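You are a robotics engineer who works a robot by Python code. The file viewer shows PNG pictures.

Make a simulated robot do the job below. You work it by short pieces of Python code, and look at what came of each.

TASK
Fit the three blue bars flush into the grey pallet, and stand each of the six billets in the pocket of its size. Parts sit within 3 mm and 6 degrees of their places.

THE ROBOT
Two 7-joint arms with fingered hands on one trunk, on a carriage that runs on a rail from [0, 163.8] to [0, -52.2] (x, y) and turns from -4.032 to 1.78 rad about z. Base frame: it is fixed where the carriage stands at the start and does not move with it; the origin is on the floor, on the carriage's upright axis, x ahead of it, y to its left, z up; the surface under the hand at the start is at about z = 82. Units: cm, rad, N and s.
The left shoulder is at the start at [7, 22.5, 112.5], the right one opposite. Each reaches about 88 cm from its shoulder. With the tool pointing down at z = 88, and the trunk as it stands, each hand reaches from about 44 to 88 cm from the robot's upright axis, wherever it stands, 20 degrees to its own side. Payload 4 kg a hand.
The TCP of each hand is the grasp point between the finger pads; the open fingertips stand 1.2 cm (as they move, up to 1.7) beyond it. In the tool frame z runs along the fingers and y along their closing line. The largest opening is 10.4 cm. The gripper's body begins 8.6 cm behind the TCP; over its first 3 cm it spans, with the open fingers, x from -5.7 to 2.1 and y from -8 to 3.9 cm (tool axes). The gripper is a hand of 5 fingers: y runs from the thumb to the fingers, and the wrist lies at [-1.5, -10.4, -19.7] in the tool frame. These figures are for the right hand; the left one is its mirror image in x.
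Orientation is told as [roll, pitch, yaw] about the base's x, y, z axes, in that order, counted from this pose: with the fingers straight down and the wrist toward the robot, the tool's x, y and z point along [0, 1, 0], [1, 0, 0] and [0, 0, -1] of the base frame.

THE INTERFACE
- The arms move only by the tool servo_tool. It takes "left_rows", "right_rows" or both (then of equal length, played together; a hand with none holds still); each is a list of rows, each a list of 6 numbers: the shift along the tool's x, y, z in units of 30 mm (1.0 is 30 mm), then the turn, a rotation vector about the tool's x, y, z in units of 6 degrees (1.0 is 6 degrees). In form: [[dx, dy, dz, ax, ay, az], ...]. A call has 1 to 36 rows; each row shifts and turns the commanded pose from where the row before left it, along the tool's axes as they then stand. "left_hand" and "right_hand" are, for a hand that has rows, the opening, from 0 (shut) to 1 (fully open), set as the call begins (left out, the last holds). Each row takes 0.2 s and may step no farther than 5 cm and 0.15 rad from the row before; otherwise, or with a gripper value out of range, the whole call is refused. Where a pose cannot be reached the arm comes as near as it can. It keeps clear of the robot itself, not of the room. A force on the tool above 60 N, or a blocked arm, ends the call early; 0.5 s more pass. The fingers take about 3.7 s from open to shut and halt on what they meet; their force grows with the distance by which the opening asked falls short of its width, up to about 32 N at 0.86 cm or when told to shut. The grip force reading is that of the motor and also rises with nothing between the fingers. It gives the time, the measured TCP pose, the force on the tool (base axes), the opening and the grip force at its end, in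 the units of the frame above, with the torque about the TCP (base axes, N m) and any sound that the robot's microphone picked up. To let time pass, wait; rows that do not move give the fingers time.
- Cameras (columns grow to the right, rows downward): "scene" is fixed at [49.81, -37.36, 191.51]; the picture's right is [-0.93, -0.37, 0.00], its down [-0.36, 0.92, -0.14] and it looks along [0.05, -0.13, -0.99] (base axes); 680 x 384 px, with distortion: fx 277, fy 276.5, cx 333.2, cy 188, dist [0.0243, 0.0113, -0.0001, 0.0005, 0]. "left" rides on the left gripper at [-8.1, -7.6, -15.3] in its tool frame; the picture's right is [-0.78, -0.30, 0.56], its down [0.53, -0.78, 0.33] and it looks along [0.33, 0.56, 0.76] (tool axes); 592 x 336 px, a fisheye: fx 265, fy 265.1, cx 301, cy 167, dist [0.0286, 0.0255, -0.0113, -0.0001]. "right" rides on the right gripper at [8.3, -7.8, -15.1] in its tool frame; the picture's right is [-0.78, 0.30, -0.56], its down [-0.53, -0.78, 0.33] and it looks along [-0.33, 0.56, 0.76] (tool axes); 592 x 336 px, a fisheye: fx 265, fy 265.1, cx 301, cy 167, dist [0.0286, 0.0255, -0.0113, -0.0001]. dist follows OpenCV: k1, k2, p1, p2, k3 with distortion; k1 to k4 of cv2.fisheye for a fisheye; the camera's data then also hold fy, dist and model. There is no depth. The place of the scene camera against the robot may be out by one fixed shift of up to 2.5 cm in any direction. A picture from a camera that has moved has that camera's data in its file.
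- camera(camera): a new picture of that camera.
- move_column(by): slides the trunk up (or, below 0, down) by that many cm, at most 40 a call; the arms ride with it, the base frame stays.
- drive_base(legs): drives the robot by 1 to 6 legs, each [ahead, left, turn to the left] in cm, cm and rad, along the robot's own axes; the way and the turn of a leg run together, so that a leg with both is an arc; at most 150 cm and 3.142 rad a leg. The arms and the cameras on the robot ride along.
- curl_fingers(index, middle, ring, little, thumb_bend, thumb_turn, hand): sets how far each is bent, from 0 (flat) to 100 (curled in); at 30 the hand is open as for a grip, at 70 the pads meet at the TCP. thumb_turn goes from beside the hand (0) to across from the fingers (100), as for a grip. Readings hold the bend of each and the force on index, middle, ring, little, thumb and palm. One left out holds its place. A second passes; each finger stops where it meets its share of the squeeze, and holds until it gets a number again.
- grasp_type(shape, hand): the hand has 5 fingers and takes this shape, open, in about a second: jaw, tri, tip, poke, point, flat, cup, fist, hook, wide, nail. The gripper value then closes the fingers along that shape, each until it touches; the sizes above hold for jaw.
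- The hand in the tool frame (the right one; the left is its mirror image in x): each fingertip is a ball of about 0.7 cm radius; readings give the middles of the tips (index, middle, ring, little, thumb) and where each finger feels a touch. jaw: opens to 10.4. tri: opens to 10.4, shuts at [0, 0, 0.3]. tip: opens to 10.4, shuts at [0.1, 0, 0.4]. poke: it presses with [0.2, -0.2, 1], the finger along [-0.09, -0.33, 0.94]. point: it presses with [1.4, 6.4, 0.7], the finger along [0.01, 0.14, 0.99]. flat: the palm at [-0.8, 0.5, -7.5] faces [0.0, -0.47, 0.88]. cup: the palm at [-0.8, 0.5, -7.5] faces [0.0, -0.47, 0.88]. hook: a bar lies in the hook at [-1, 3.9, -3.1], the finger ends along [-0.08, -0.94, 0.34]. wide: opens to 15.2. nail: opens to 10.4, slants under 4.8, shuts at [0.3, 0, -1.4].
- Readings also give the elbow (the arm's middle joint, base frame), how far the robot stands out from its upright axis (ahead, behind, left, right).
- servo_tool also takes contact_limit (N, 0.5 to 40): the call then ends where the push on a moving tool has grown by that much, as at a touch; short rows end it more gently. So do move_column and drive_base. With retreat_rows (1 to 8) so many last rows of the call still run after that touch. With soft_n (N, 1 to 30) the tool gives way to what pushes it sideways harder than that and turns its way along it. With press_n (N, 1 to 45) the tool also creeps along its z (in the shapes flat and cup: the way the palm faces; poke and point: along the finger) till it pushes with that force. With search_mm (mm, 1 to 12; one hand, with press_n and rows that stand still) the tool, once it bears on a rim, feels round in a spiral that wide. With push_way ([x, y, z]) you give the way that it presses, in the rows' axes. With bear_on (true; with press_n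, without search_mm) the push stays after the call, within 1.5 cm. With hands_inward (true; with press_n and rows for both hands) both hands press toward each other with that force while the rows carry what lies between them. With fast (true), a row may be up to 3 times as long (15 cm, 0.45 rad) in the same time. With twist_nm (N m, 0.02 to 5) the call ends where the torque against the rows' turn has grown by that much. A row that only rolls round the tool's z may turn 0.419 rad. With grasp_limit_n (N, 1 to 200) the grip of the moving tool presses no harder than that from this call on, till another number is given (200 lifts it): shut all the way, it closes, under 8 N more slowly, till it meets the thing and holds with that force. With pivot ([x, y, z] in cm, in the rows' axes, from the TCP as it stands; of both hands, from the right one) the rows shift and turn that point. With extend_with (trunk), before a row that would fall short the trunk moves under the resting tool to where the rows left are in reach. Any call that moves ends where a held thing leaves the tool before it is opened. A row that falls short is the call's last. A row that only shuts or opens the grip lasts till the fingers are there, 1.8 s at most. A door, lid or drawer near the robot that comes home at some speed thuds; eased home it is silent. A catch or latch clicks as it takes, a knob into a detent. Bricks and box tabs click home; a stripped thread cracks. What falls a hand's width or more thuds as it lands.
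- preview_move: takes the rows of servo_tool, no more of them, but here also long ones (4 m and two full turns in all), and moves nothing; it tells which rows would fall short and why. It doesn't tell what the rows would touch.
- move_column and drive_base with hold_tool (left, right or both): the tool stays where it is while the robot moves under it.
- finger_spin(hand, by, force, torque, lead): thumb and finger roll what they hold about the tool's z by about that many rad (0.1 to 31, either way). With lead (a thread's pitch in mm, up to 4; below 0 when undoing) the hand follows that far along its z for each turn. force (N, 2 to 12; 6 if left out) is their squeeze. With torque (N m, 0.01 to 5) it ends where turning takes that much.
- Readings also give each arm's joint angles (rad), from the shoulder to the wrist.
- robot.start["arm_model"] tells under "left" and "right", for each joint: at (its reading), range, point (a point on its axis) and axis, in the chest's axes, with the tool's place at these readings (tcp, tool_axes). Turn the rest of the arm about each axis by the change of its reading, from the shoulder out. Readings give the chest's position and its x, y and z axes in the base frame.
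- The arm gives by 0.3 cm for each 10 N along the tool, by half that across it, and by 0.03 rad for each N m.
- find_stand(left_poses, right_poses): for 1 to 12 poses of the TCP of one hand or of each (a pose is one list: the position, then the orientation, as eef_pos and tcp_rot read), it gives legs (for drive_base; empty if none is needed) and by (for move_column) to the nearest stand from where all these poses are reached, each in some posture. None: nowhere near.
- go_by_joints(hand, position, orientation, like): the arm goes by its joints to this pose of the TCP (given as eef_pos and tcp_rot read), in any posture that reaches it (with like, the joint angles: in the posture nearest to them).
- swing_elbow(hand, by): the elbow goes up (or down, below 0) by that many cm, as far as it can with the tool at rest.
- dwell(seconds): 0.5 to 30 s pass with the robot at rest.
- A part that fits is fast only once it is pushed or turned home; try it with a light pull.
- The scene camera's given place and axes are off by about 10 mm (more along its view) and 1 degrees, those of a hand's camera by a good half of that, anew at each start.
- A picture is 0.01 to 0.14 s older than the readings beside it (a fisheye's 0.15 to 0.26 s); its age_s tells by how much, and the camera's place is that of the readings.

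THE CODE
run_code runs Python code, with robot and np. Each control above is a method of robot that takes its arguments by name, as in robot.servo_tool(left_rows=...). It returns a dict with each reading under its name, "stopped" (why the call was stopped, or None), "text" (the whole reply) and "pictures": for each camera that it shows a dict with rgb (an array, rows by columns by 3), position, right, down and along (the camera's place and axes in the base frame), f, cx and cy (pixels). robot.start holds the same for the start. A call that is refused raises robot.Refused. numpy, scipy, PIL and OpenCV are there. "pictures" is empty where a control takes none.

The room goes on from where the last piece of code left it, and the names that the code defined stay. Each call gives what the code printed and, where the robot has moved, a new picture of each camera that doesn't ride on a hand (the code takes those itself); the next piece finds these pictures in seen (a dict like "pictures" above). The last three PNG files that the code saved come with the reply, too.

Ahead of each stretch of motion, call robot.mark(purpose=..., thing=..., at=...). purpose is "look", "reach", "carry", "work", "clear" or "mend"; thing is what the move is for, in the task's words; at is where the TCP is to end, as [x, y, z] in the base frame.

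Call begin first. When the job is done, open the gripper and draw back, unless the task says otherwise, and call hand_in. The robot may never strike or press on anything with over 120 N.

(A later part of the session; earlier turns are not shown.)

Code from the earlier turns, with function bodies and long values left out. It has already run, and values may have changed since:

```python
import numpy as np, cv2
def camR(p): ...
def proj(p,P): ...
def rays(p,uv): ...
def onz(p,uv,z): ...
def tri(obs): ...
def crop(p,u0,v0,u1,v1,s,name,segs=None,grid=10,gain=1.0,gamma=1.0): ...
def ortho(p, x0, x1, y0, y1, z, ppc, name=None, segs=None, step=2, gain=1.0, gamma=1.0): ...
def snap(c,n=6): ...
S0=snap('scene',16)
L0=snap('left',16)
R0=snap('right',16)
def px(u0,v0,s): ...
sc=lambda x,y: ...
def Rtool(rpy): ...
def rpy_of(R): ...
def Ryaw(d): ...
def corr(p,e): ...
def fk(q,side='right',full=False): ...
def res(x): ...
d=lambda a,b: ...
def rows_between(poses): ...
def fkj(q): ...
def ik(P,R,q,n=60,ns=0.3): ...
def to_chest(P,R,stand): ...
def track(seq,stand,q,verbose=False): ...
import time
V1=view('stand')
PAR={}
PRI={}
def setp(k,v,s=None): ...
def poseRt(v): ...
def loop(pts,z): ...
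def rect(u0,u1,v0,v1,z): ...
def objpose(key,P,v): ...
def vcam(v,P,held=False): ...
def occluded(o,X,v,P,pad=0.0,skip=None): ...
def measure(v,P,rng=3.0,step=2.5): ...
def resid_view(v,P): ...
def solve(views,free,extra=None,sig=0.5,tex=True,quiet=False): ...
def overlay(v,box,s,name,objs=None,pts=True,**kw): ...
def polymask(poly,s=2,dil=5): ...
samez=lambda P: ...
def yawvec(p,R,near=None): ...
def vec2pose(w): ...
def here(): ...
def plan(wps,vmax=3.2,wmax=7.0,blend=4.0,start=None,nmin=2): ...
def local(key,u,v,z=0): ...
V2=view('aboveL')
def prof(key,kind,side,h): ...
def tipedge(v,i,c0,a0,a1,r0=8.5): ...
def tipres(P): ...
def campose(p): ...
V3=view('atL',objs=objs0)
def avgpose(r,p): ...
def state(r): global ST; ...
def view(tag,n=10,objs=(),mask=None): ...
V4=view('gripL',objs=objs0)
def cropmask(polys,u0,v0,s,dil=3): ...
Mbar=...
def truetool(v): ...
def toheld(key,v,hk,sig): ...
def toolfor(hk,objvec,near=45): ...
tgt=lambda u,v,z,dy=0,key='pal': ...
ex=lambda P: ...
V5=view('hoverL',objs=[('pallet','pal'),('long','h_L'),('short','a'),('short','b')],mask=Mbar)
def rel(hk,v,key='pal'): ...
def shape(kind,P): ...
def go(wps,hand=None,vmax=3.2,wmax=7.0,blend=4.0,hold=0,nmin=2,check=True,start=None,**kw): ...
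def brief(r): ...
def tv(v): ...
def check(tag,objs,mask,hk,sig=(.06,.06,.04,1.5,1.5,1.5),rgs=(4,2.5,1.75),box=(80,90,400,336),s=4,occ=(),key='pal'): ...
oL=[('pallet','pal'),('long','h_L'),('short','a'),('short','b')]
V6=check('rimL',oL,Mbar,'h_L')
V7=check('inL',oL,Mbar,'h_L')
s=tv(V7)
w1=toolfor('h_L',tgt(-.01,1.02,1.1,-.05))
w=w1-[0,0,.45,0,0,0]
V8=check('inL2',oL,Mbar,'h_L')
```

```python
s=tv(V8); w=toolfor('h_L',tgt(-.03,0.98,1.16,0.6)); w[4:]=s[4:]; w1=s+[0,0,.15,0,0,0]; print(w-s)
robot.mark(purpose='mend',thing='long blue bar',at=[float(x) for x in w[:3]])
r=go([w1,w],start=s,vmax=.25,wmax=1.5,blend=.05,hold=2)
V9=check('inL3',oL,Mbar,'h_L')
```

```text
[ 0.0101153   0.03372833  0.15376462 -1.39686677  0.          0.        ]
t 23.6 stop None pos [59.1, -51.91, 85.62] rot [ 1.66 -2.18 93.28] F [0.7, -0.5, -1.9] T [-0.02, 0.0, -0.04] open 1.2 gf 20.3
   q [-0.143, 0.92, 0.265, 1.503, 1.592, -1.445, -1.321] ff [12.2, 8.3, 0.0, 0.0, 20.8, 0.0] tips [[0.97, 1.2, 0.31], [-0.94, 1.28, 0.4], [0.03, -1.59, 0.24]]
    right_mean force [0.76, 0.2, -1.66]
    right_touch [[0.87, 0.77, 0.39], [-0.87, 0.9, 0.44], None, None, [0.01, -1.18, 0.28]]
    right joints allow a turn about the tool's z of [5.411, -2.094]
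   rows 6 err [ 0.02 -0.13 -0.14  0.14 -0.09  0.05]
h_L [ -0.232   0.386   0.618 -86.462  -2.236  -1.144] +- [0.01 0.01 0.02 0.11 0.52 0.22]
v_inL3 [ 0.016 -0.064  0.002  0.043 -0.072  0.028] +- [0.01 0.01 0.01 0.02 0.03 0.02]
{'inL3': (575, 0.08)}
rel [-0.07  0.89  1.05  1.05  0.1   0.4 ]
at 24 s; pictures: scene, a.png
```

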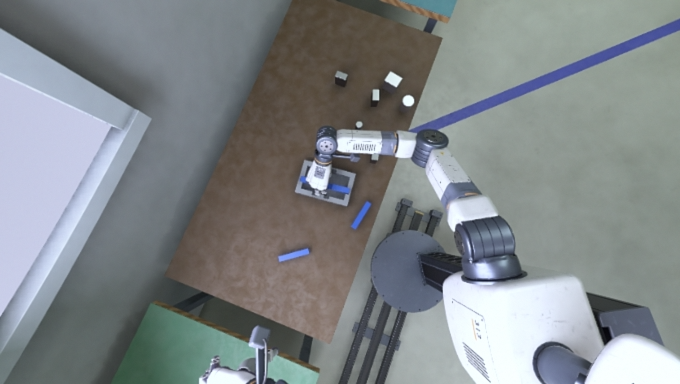

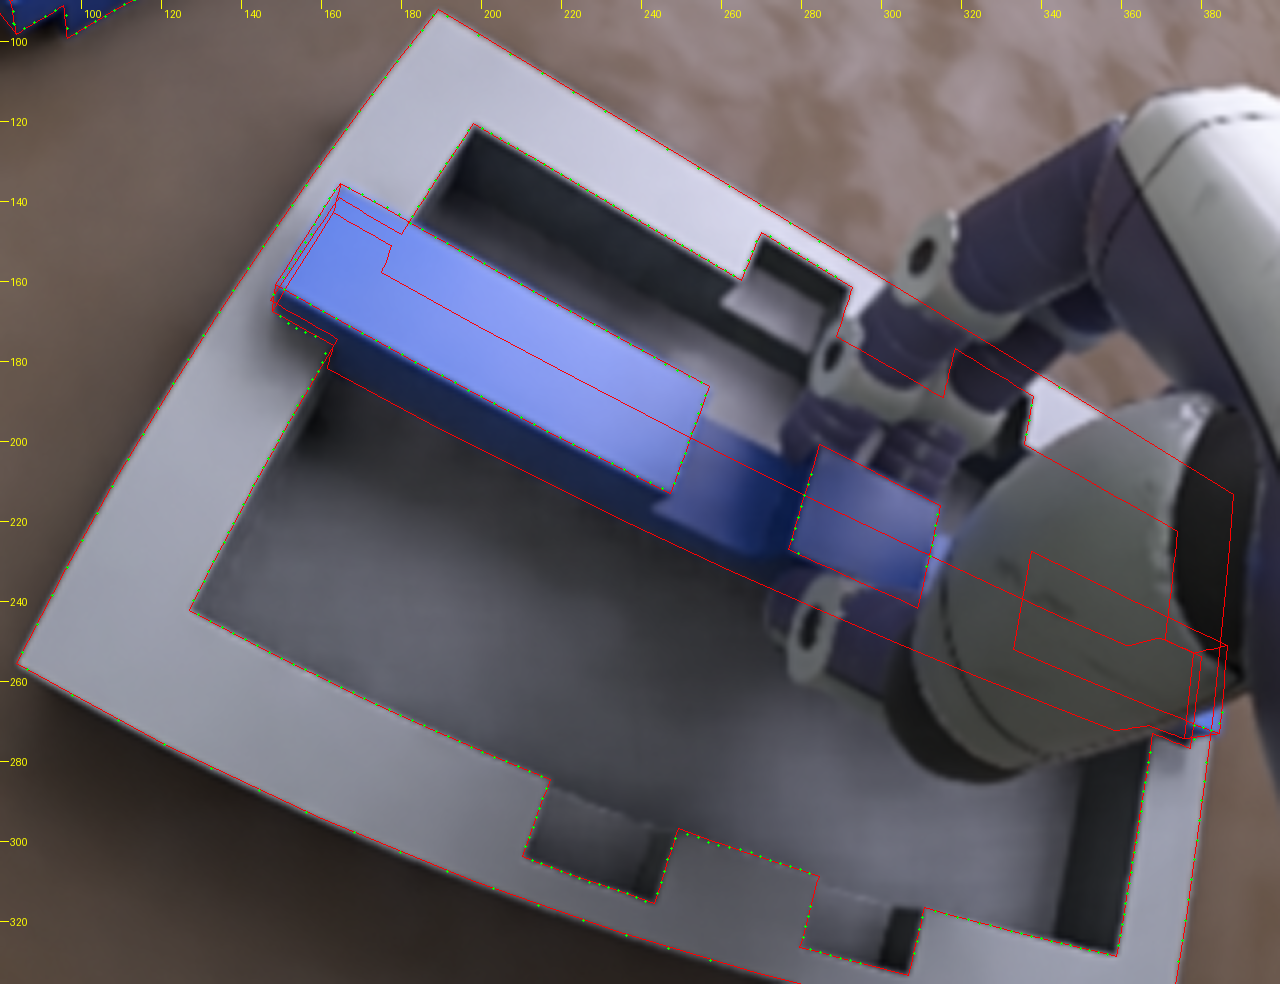

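```python
s=tv(V9); w=toolfor('h_L',tgt(-.01,1.0,1.04,0.0)); w[4:]=s[4:]; print(w-s)
r=go([w],start=s,vmax=.25,wmax=1.5,blend=.05,hold=2)
V10=check('inL4',oL,Mbar,'h_L')
```

```text
[ 0.0551003   0.10423597 -0.00445599 -1.04139947  0.          0.        ]
t 24.7 stop None pos [59.25, -51.69, 85.79] rot [ 1.55 -2.18 92.25] F [-0.1, 0.2, -1.8] T [-0.01, 0.01, 0.02] open 1.2 gf 20.5
   q [-0.143, 0.918, 0.269, 1.506, 1.587, -1.435, -1.306] ff [13.2, 7.2, 0.0, 0.1, 20.4, 0.1] tips [[0.87, 1.26, 0.39], [-0.94, 1.28, 0.4], [0.03, -1.59, 0.24]]
    right_mean force [0.15, -0.19, -1.72]
    right_touch [[0.85, 0.84, 0.42], [-0.92, 0.92, 0.4], None, None, [0.13, -1.18, 0.31]]
    right joints allow a turn about the tool's z of [5.411, -2.094]
   rows 5 err [ 0.09 -0.03  0.05  0.01 -0.11  0.04]
h_L [ -0.234   0.416   0.612 -87.701  -1.633  -0.874] +- [0.01 0.01 0.02 0.09 0.38 0.18]
v_inL4 [ 0.042 -0.052 -0.008  0.111 -0.045  0.035] +- [0.01 0.01 0.01 0.02 0.03 0.02]
{'inL4': (595, 0.09)}
rel [ 0.02  1.03  1.13 -1.17  0.7   0.69]
at 25 s; pictures: scene, a.png
```

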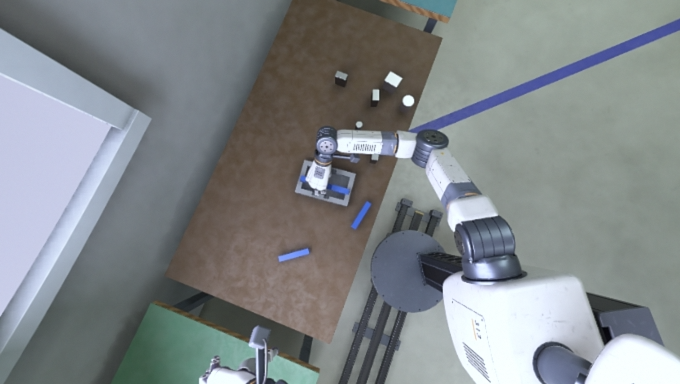

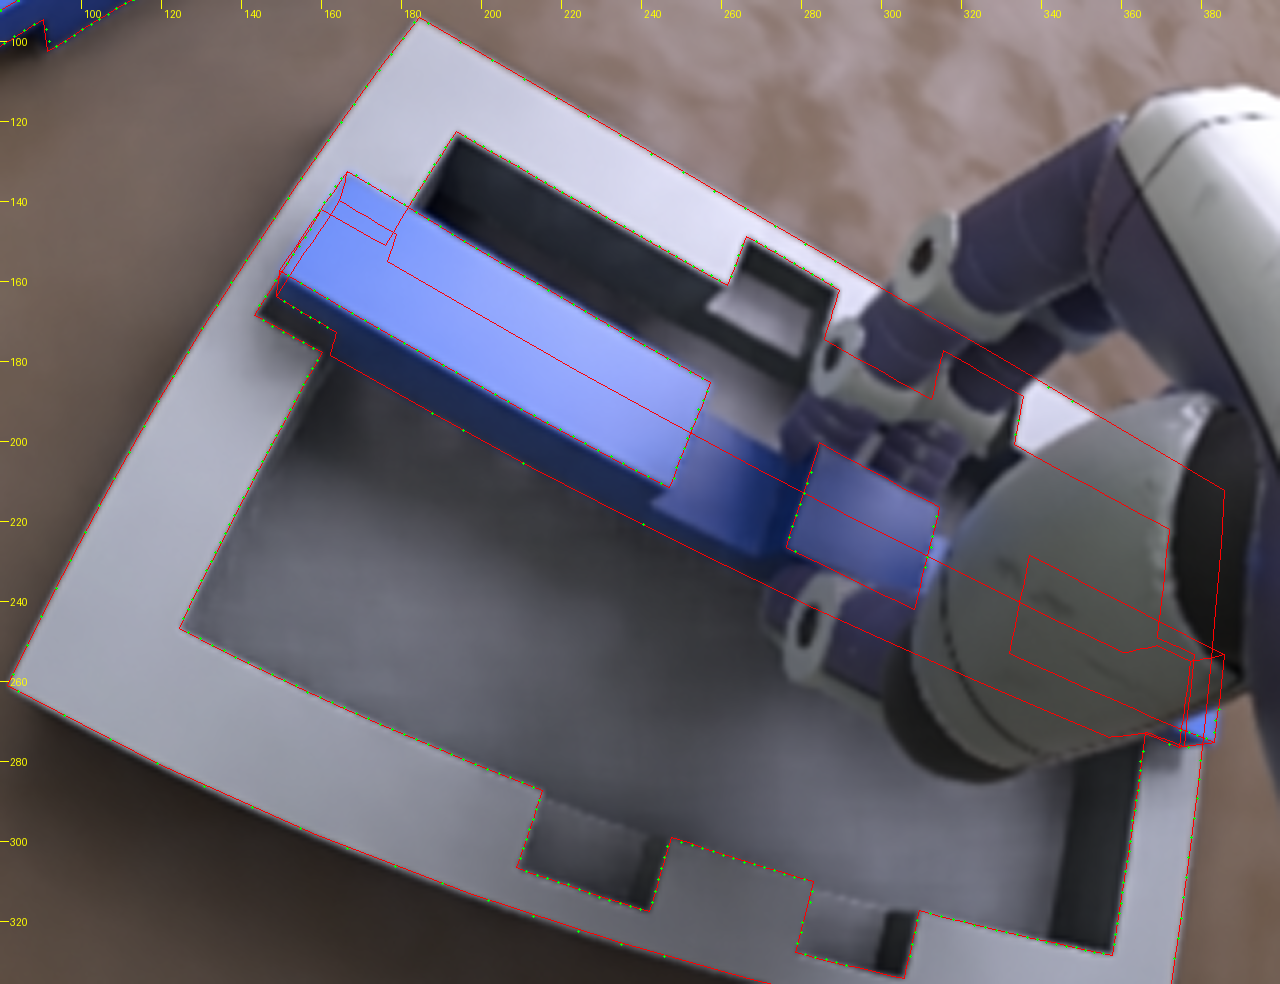

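```python
s=tv(V10); w1=toolfor('h_L',tgt(.02,1.0,1.12,0.08)); w1[4:]=s[4:]+[-.3,0]; w=w1-[0,0,.5,0,0,0]; print(w-s)
robot.mark(purpose='carry',thing='long blue bar',at=[float(w[0]),float(w[1]),84.6])
rows=rows_between([vec2pose(x) for x in [s,(s+w1)/2,w1,w1,w1+(w-w1)*.3,w1+(w-w1)*.7,w,w,w]])
r=robot.servo_tool(right_rows=rows,contact_limit=4); brief(r)
V11=check('inL5',oL,Mbar,'h_L')
```

```text
[ 0.0003163  -0.02848919 -0.51153641  1.25493445 -0.3         0.        ]
t 26.5 stop None pos [59.21, -51.83, 85.14] rot [ 1.2  -2.01 93.39] F [0.3, 0.7, -1.3] T [-0.03, -0.02, 0.0] open 1.2 gf 19.7
   q [-0.14, 0.915, 0.258, 1.497, 1.583, -1.435, -1.335] ff [13.1, 7.2, 0.1, 0.1, 20.4, 0.0] tips [[0.87, 1.26, 0.39], [-0.94, 1.28, 0.4], [-0.02, -1.64, 0.27]]
    right_mean force [-0.35, 0.38, -1.56]
    right_touch [[0.93, 0.77, 0.42], [-0.94, 0.9, 0.37], None, None, [0.09, -1.26, 0.31]]
    right joints allow a turn about the tool's z of [5.411, -2.094]
h_L [ -0.221   0.405   0.612 -88.148  -0.699  -1.508] +- [0.01 0.01 0.02 0.1  0.53 0.19]
v_inL5 [ 0.045 -0.033  0.009  0.063 -0.033 -0.013] +- [0.01 0.01 0.01 0.02 0.03 0.02]
{'inL5': (586, 0.09)}
rel [ 0.01  0.96  0.58 -0.47  1.4  -0.41]
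at 27 s; pictures: scene, a.png
```

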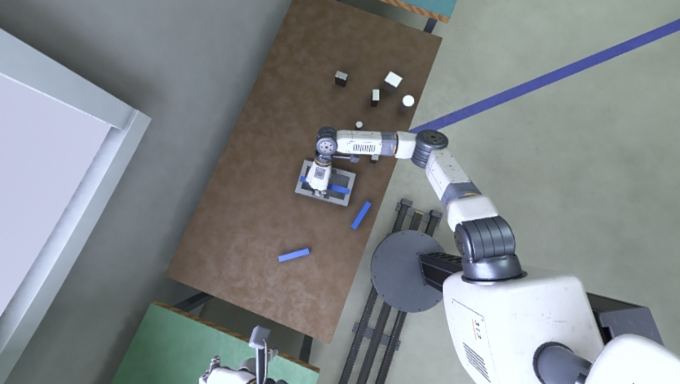

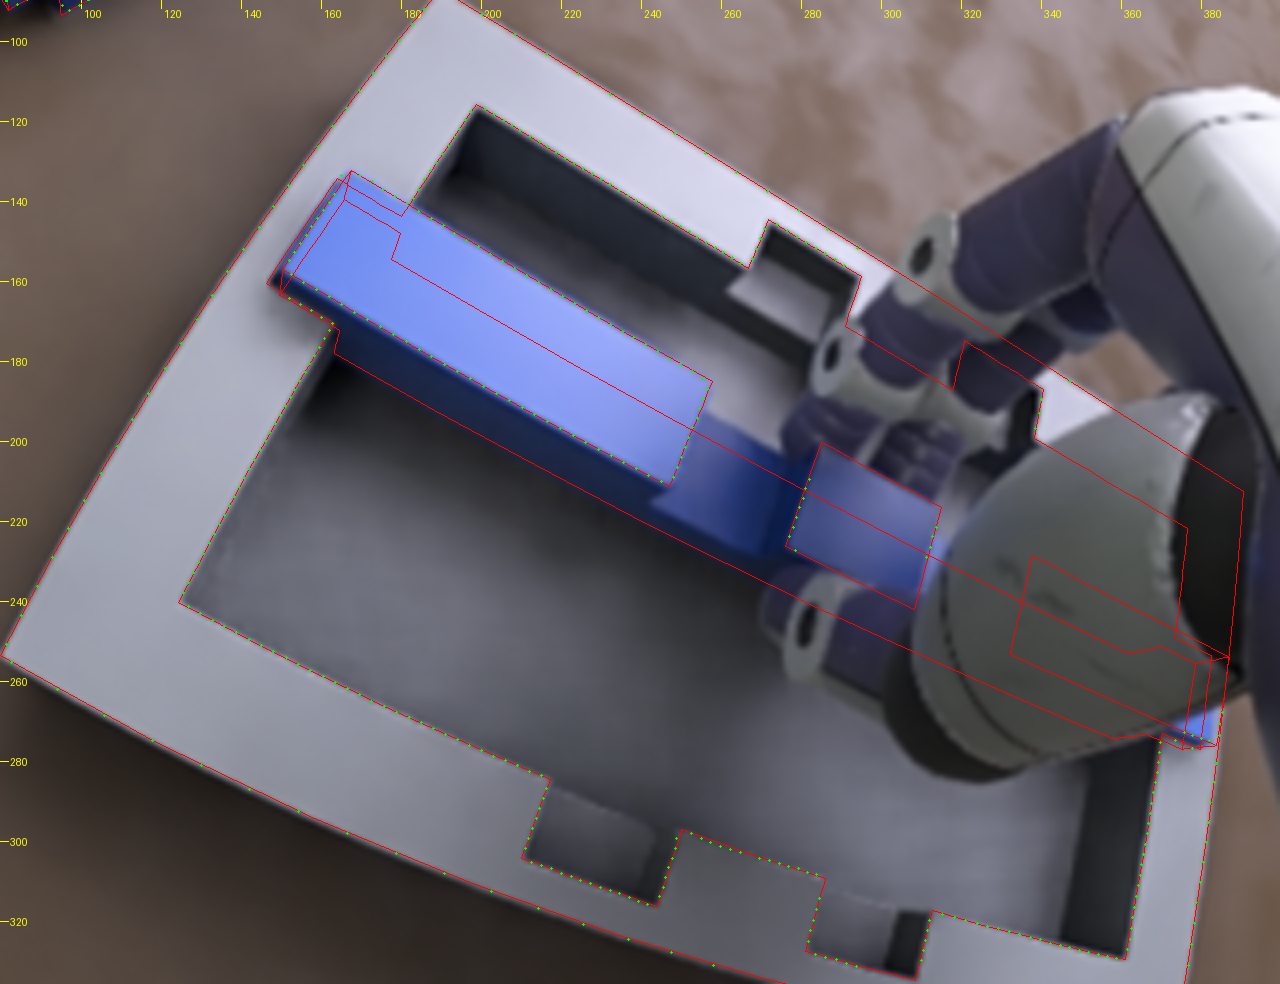

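```python
s=tv(V11); w=s+[0,0.02,-.85,0.2,0,0]
r=go([w],start=s,vmax=.35,hold=2,contact_limit=6)
V12=check('inL6',oL,Mbar,'h_L')
```

```text
t 28.3 stop None pos [59.35, -51.73, 84.56] rot [ 1.03 -1.95 93.33] F [-0.2, -0.1, 4.0] T [-0.02, -0.03, 0.0] open 1.21 gf 19.8
   q [-0.134, 0.908, 0.25, 1.485, 1.576, -1.428, -1.347] ff [14.3, 8.1, 0.0, 0.0, 21.7, 0.0] tips [[1.04, 1.23, 0.4], [-0.94, 1.28, 0.4], [0.08, -1.7, 0.26]]
    right_mean force [-0.66, 0.04, 3.25]
    right_touch [[1.01, 0.89, 0.39], [-0.93, 0.77, 0.43], None, None, [0.11, -1.15, 0.32]]
    right joints allow a turn about the tool's z of [5.411, -2.094]
   rows 8 err [ 0.08 -0.06  0.26 -0.3  -0.21  0.08]
h_L [ -0.235   0.452   0.643 -87.786  -1.422  -1.266] +- [0.01 0.01 0.02 0.13 0.57 0.29]
v_inL6 [-0.014 -0.062  0.005  0.077 -0.035  0.028] +- [0.01 0.01 0.   0.02 0.03 0.02]
{'inL6': (604, 0.09)}
rel [-0.02  0.96  0.03 -0.17  0.64 -0.32]
at 28 s; pictures: scene, a.png
```

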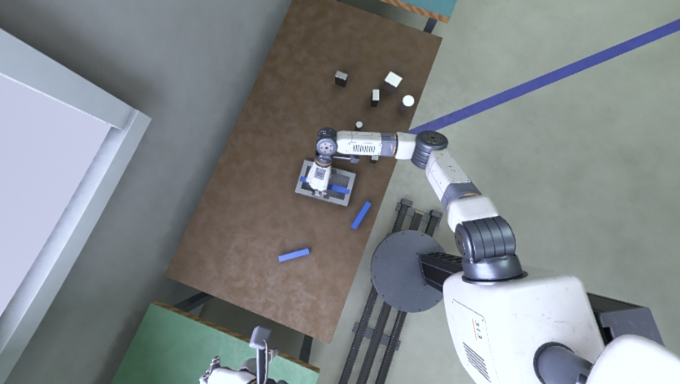

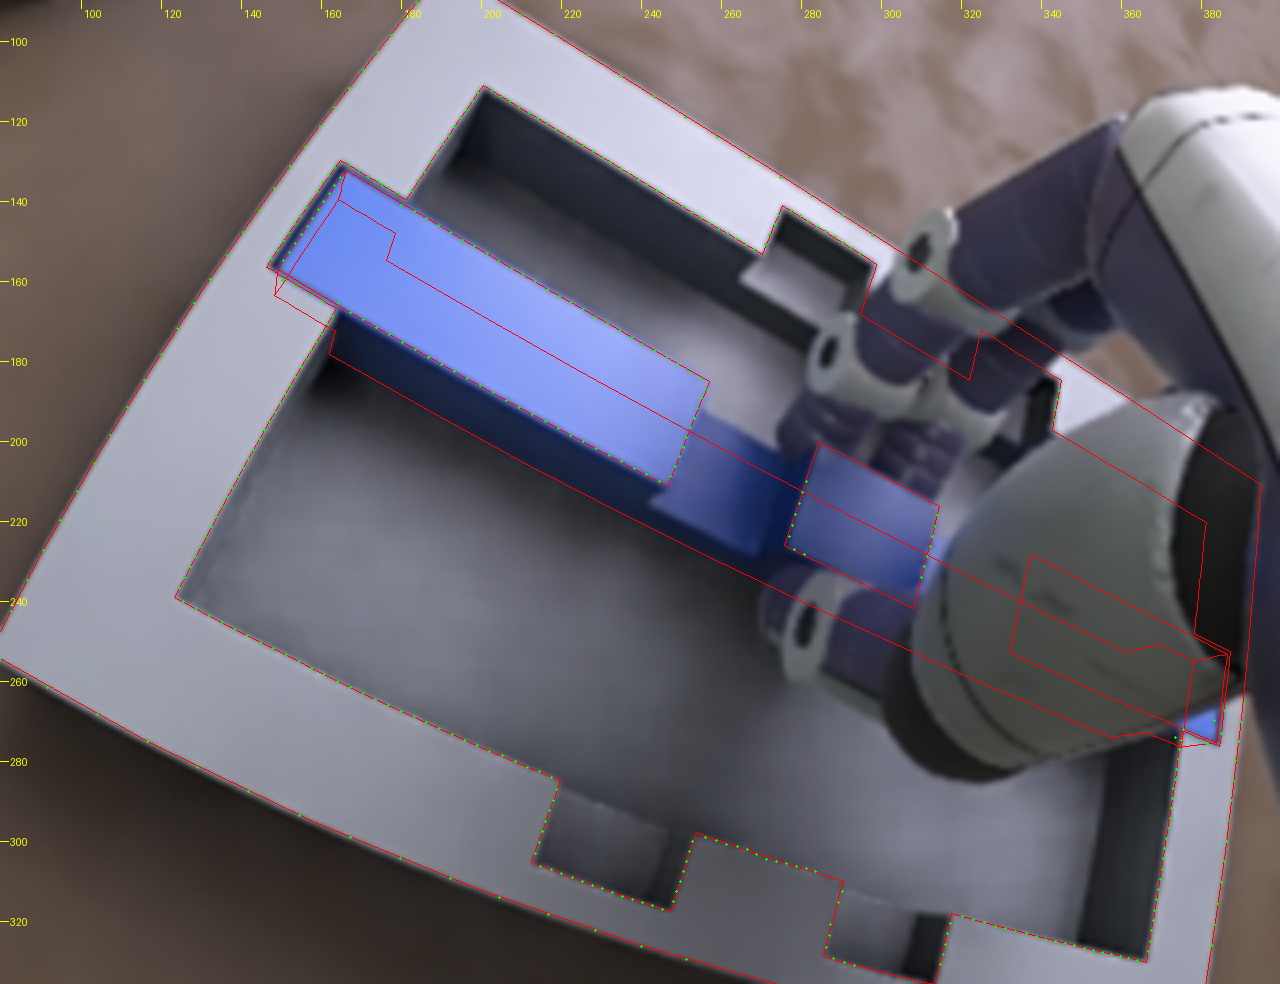

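```python
setp('Lin',np.r_[local('pal',-.02,.98,0),PAR['pal'][3]],[.15,.15,.1,.5])
h=here(); up=np.r_[h[:2],88.0,h[3],0,0]
robot.mark(purpose='clear',thing='long blue bar',at=[float(x) for x in up[:3]])
rows,_=plan([up],vmax=2.5)
r=robot.servo_tool(right_rows=[[0]*6]*3+rows,right_hand=0.27); brief(r)
g=local('a',-2.0,-.2); yw=PAR['a'][3]+270
robot.mark(purpose='reach',thing='short blue bar',at=[float(g[0]),float(g[1]),83.7])
r=go([(g[0],g[1],89.5,yw),(g[0],g[1],83.7,yw)],hand=0.34,blend=3.5,hold=2)
V13=view('atA',objs=[('pallet','pal'),('short','a')],mask=V3['mask']); V13.update(sides=True,abs=True,thr=3)
overlay(V13,(0,0,592,336),2,'a.png')
```

```text
t 31.8 stop None pos [59.2, -51.64, 87.78] rot [ 0.29  0.   93.39] F [0.3, -0.5, 0.3] T [-0.01, 0.01, 0.0] open 2.84 gf 0.1
   q [-0.166, 0.949, 0.295, 1.58, 1.573, -1.445, -1.26] ff [0.0, 0.1, 0.1, 0.0, 0.1, 0.0] tips [[0.87, 2.06, 0.45], [-0.8, 2.19, 0.33], [0.11, -2.26, 0.28]]
    right joints allow a turn about the tool's z of [5.585, -2.269]
t 35.0 stop None pos [61.17, -22.24, 83.66] rot [ -0.11   0.06 126.62] F [-0.7, 0.6, -0.7] T [0.03, -0.01, 0.01] open 3.29 gf 0.1
   q [0.702, 0.475, -0.48, 1.094, 1.299, -1.574, -1.491] ff [0.0, 0.0, 0.0, 0.1, 0.0, 0.0] tips [[0.93, 2.5, 0.43], [-0.81, 2.44, 0.38], [0.02, -2.51, 0.32]]
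    right_mean force [0.27, 0.38, -0.02]
    right joints allow a turn about the tool's z of [3.84, -1.571]
   rows 16 err [-0.16 -0.06 -0.09  0.19 -0.1   0.05]
at 35 s; pictures: scene, a.png
```

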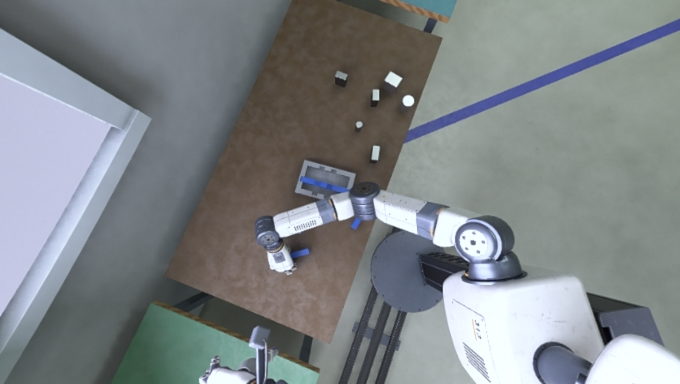

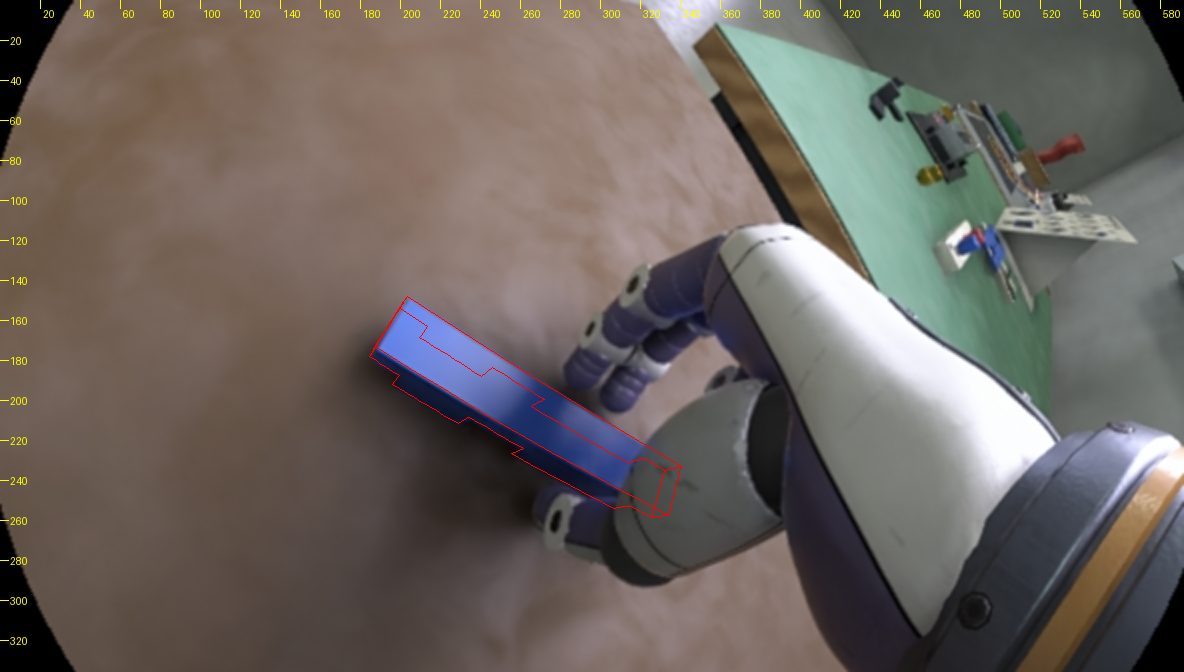

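```python
setp('v_atA',np.zeros(6),[.08]*3+[.1]*3)
for rg in (3,1.75): measure(V13,PAR,rg); solve([V13],['v_atA'],quiet=rg>2)
toheld('a',V13,'h_a',[.2,.2,.04,1,2,1])
r=robot.servo_tool(right_rows=[[(PAR['h_a'][1]-2.0)/3,0,0,0,0,0],[0]*6],right_hand=0.0,grasp_limit_n=20); brief(r)
if r['right_grasp_force']<17: r=robot.servo_tool(right_rows=[[0]*6]*2); brief(r)
V14=view('gripA',objs=[('short','a1')],mask=Mbar); V14.update(sides=True,abs=True,thr=2)
setp('a1',np.r_[PAR['a'],0,0],[.3,.3,.02,3,.5,.2]); setp('v_gripA',PAR['v_atA'],[.04]*3+[.05]*3)
for rg in (5,3,1.75): measure(V14,PAR,rg); solve([V14],['a1','v_gripA'],quiet=rg>2)
toheld('a1',V14,'h_a',[.2,.2,.04,1,2,1])
overlay(V14,(140,100,400,320),5,'a.png',gamma=.7)
```

```text
v_atA [-0.041 -0.058 -0.038  0.029 -0.012 -0.005] +- [0.04 0.03 0.05 0.09 0.09 0.08]
{'atA': (70, 0.08)}
h_a [-0.26  1.75  0.6  89.79 -0.04 -0.08]
t 35.9 stop None pos [61.52, -22.29, 83.63] rot [ -0.23  -0.06 126.51] F [-0.6, 0.0, 0.4] T [0.02, 0.02, -0.01] open 1.36 gf 3.0
   q [0.709, 0.473, -0.48, 1.082, 1.297, -1.574, -1.496] ff [0.6, 1.7, 0.0, 0.1, 2.1, 0.0] tips [[0.88, 1.57, 0.38], [-0.84, 1.53, 0.45], [-0.03, -1.68, 0.36]]
    right_touch [[0.95, 0.94, 0.38], [-0.85, 0.98, 0.44], None, None, [0.01, -1.11, 0.44]]
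    right joints allow a turn about the tool's z of [4.887, -1.571]
t 36.8 stop None pos [61.53, -22.31, 83.6] rot [ -0.23  -0.06 126.51] F [-0.6, -0.4, -0.2] T [0.01, -0.04, -0.01] open 1.24 gf 19.7
   q [0.709, 0.473, -0.48, 1.082, 1.297, -1.574, -1.496] ff [9.4, 10.9, 0.0, 0.0, 20.3, 0.1] tips [[0.96, 1.38, 0.39], [-0.76, 1.43, 0.36], [-0.02, -1.49, 0.32]]
    right_mean force [-0.08, -0.24, 0.25]
    right_touch [[0.92, 0.96, 0.4], [-0.81, 1.07, 0.45], None, None, [-0.03, -0.97, 0.29]]
    right joints allow a turn about the tool's z of [4.887, -1.571]
a1 [  59.911  -23.529   84.228 -143.616    0.399   -0.047] +- [0.04 0.04 0.02 0.18 0.39 0.19]
v_gripA [-0.032 -0.062 -0.049  0.033 -0.004 -0.005] +- [0.04 0.04 0.04 0.05 0.05 0.05]
{'gripA': (71, 0.13)}
h_a [-0.05  1.99  0.65 89.9   0.45 -0.26]
at 37 s; pictures: scene, a.png
```

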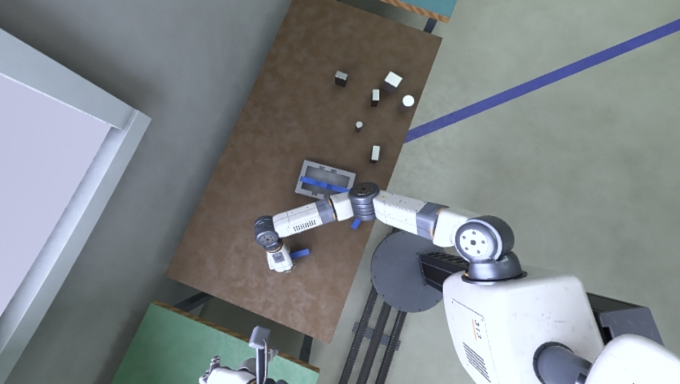

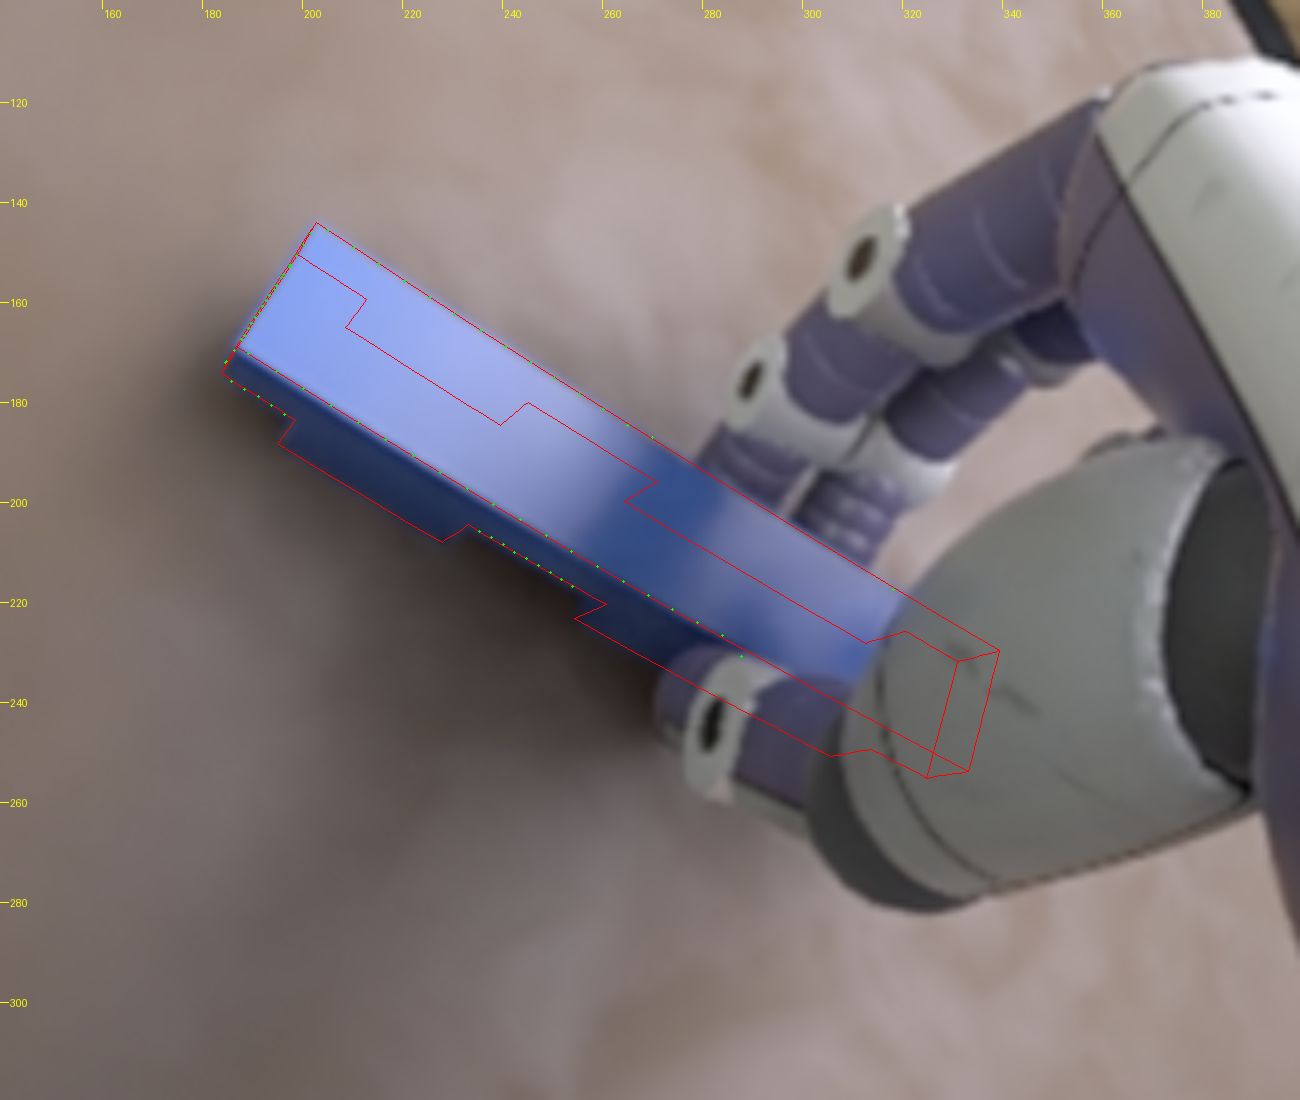

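```python
GP={}
def setgrip(hk):
    R,t=poseRt(PAR[hk]); g=np.array([0,0,-.35]); GP[hk]=(R.T@(g-t),g)
def check(tag,objs,mask,hk,sig=(1,1,1,2,2,2),gs=(.08,.05,.03),rgs=(4,2.5,1.75),box=(80,90,400,336),s=4,occ=(),key='pal',v=None,thr=2.5,gamma=.8):
    if v is None: v=view(tag,objs=objs,mask=mask)
    else: v['objs']=objs; v['mask']=mask
    v['sides']=True; v['abs']=True; v['thr']=thr; v['occ']=list(occ)
    setp(hk,PAR[hk],sig); setp('v_'+tag,np.zeros(6),[.15]*3+[.15]*3)
    def ex(P):
        R,t=poseRt(P[hk]); return (R@GP[hk][0]+t-GP[hk][1])/gs
    for rg in rgs: measure(v,PAR,rg); solve([v],[hk,'v_'+tag],ex,quiet=rg>rgs[-1])
    v['held']=PAR[hk].copy()
    print('rel',rel(hk,v,key).round(2),'slip',(ex(PAR)*gs).round(2)); overlay(v,box,s,'a.png',gamma=gamma); return v
setgrip('h_a'); u1,u2=PAR['pd'][6:8]
w=toolfor('h_a',tgt(u2,0,2.6,90)); print(w); h=yawvec(*state(ST),near=120)
robot.mark(purpose='carry',thing='short blue bar',at=[float(w[0]),float(w[1]),float(w[2]-2.6)])
r=go([h+[0,0,6,0,0,0],w+[0,0,2.5,0,0,0],w],start=h,vmax=2.6,blend=2.5,hold=2)
oA=[('pallet','pal'),('short','h_a'),('long','Lin'),('short','b')]
V15=check('hoverA',oA,Mbar,'h_a',rgs=(6,4,2.5,1.75),box=(120,60,420,336))
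```

```text
[ 62.02887776 -54.6445899   87.20857341   5.88645366  -0.26297002  -0.4489919 ]
t 41.9 stop None pos [62.06, -54.46, 87.46] rot [-0.34 -0.4   5.9 ] F [0.6, 0.8, -0.9] T [-0.03, 0.01, -0.01] open 1.2 gf 20.2
   q [-0.295, 0.623, 0.468, 1.972, 0.506, -1.255, 0.328] ff [8.8, 11.0, 0.0, 0.1, 19.7, 0.0] tips [[0.96, 1.38, 0.39], [-0.76, 1.43, 0.36], [-0.02, -1.49, 0.32]]
    right_mean force [0.12, 0.25, -0.96]
    right_touch [[0.91, 0.98, 0.4], [-0.82, 0.96, 0.41], None, None, [-0.03, -1.01, 0.28]]
    right joints allow a turn about the tool's z of [3.84, -3.491]
   rows 25 err [ 0.11  0.21  0.17 -0.   -0.17  0.06]
h_a [-0.097  2.018  0.665 90.807  0.534 -0.651] +- [0.01 0.01 0.03 0.26 0.32 0.55]
v_hoverA [ 0.046 -0.021  0.057 -0.056  0.072  0.019] +- [0.04 0.02 0.01 0.06 0.1  0.05]
{'hoverA': (429, 0.1)}
rel [ 2.96  0.16  2.77 90.83  0.15 -0.15] slip [-0.02  0.04 -0.  ]
at 42 s; pictures: scene, a.png
```

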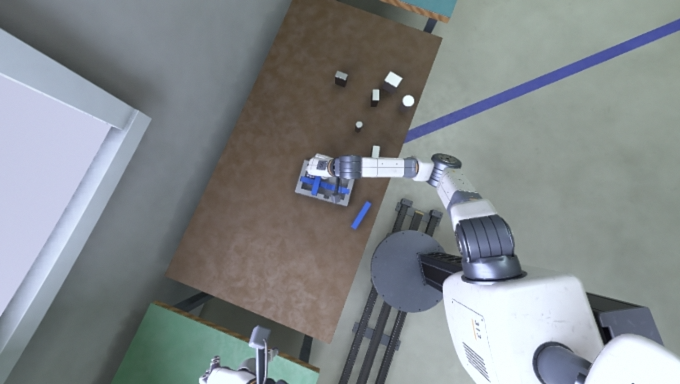

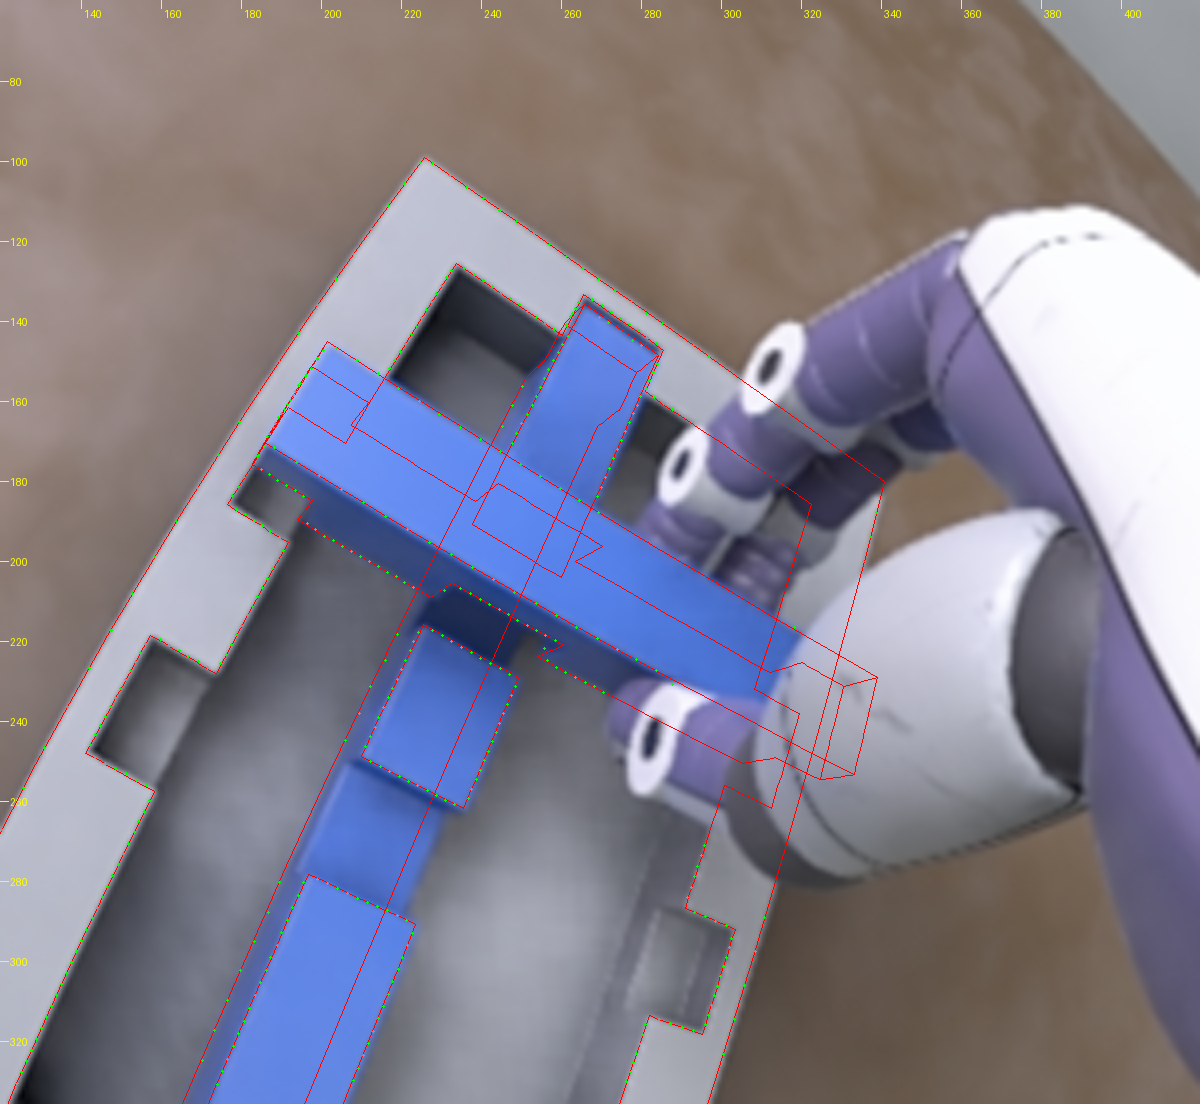

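```python
# freeze the held poses per view for the joint fit
def freeze(v,hk):
    k='h_'+v['tag']; setp(k,v['held'],[.1,.1,.05,1,1,1]); v['objs']=[(a,k if b==hk else b) for a,b in v['objs']]; v['meas']=[(a,b,m) for a,b,m in v['meas'] if b!=hk]
import copy
V5['held']=np.array([-0.194,0.392,0.611,-88.477,-1.907,-2.185])
for v in (V5,V7,V10): freeze(v,'h_L')
V15b=copy.copy(V15); freeze(V15b,'h_a')
vs=[S0,L0,R0,V1,V2,V3,V4,V5,V7,V10,V13,V15b]
for v in (V5,V7,V10,V13,V15b): PRI['v_'+v['tag']]=(np.zeros(6),np.array([.05]*3+[.07]*3))
free=['ES','ER','EL','pd','bd','tg','bias','pal','L','L1','Lin','a','b']+['v_'+v['tag'] for v in vs[1:]]
t=time.time(); solve(vs,free,ex); print(time.time()-t)
Rp,tp=poseRt(PAR['pal']); print('Lin',Rp.T@(PAR['Lin'][:3]-tp))
toheld('a1',V14,'h_tmp',1)
V15=check('hoverA',oA,Mbar,'h_a',rgs=(2.5,1.75),box=(120,60,420,336),v=V15)
```

```text
ES [ 0.198 -0.95   1.938 -0.184  0.024  0.142] +- [1.01 1.01 0.23 0.54 0.54 0.18]
ER [ 1.111  0.049  0.701  0.691 -0.264  0.614] +- [0.04 0.04 0.07 0.07 0.06 0.08]
EL [-0.214  0.197  1.327 -0.051 -0.628  0.242] +- [0.19 0.21 0.26 0.2  0.32 0.18]
pd [17.017  9.351  1.779  2.115  1.199  0.991 -1.842  2.829] +- [0.03 0.01 0.   0.01 0.   0.01 0.01 0.01]
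bd [ 1.965 19.03  11.384  2.117 -1.844  2.83 ] +- [0.01 0.04 0.02 0.01 0.01 0.01]
tg [1.109 0.95  1.983] +- [0.02 0.01 0.01]
bias [-0.06  -0.024] +- [0.02 0.03]
pal [ 59.02  -52.916  85.123   5.824] +- [0.04 0.03 0.07 0.1 ]
L [ 59.925 -38.427  84.097 -17.269] +- [0.04 0.03 0.07 0.11]
L1 [ 59.856 -38.607  84.098 -16.634  -0.377  -0.056] +- [0.04 0.03 0.07 0.13 0.26 0.09]
Lin [ 58.855 -51.95   85.154   5.839] +- [0.04 0.03 0.07 0.12]
a [  60.013  -23.438   84.102 -143.619] +- [0.05 0.04 0.07 0.12]
b [  41.886  -46.367   84.092 -101.348] +- [0.03 0.04 0.07 0.11]
v_L0 [-0.003  0.003  0.019 -0.001 -0.009  0.003] +- [0.06 0.06 0.06 0.06 0.06 0.06]
v_start [ 0.026 -0.002 -0.004 -0.009  0.076  0.026] +- [0.05 0.05 0.05 0.06 0.06 0.05]
v_stand [ 0.056  0.009 -0.05  -0.004 -0.001  0.023] +- [0.04 0.04 0.04 0.05 0.06 0.05]
v_aboveL [ 0.075  0.101 -0.206 -0.161 -0.085 -0.106] +- [0.05 0.04 0.03 0.07 0.1  0.07]
v_atL [ 0.11  -0.006 -0.075 -0.028 -0.015  0.001] +- [0.04 0.03 0.03 0.05 0.08 0.06]
v_gripL [-0.001  0.044  0.075  0.01  -0.011 -0.004] +- [0.03 0.03 0.03 0.04 0.06 0.04]
v_hoverL [-0.035 -0.058  0.022  0.004 -0.027 -0.051] +- [0.03 0.03 0.02 0.04 0.04 0.04]
v_inL [-0.037 -0.046  0.003  0.054  0.018 -0.009] +- [0.03 0.03 0.02 0.04 0.04 0.04]
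v_inL4 [ 0.041 -0.015 -0.004  0.063 -0.018  0.004] +- [0.03 0.03 0.02 0.04 0.04 0.04]
v_atA [-0.015 -0.007 -0.028  0.009 -0.004 -0.006] +- [0.04 0.04 0.04 0.07 0.07 0.06]
v_hoverA [ 0.018 -0.023  0.021 -0.032  0.022  0.058] +- [0.04 0.04 0.03 0.05 0.06 0.05]
{'S0': (151, 0.08), 'L0': (167, 0.11), 'start': (309, 0.06), 'stand': (421, 0.07), 'aboveL': (327, 0.07), 'atL': (272, 0.1), 'gripL': (275, 0.1), 'hoverL': (457, 0.08), 'inL': (468, 0.08), 'inL4': (480, 0.09), 'atA': (70, 0.1), 'hoverA': (333, 0.08)}
7.959932804107666
Lin [-0.06527373  0.97730207  0.03127314]
h_tmp [-0.05  1.99  0.65 89.9   0.45 -0.26]
h_a [-0.061  1.995  0.629 90.568  0.524  0.014] +- [0.01 0.01 0.03 0.26 0.32 0.56]
v_hoverA [ 0.03  -0.028  0.022 -0.047 -0.009  0.069] +- [0.03 0.02 0.01 0.06 0.09 0.05]
{'hoverA': (429, 0.08)}
rel [ 2.91  0.16  2.87 90.55  0.16  0.42] slip [ 0.01  0.   -0.01]
at 42 s; pictures: a.png
```

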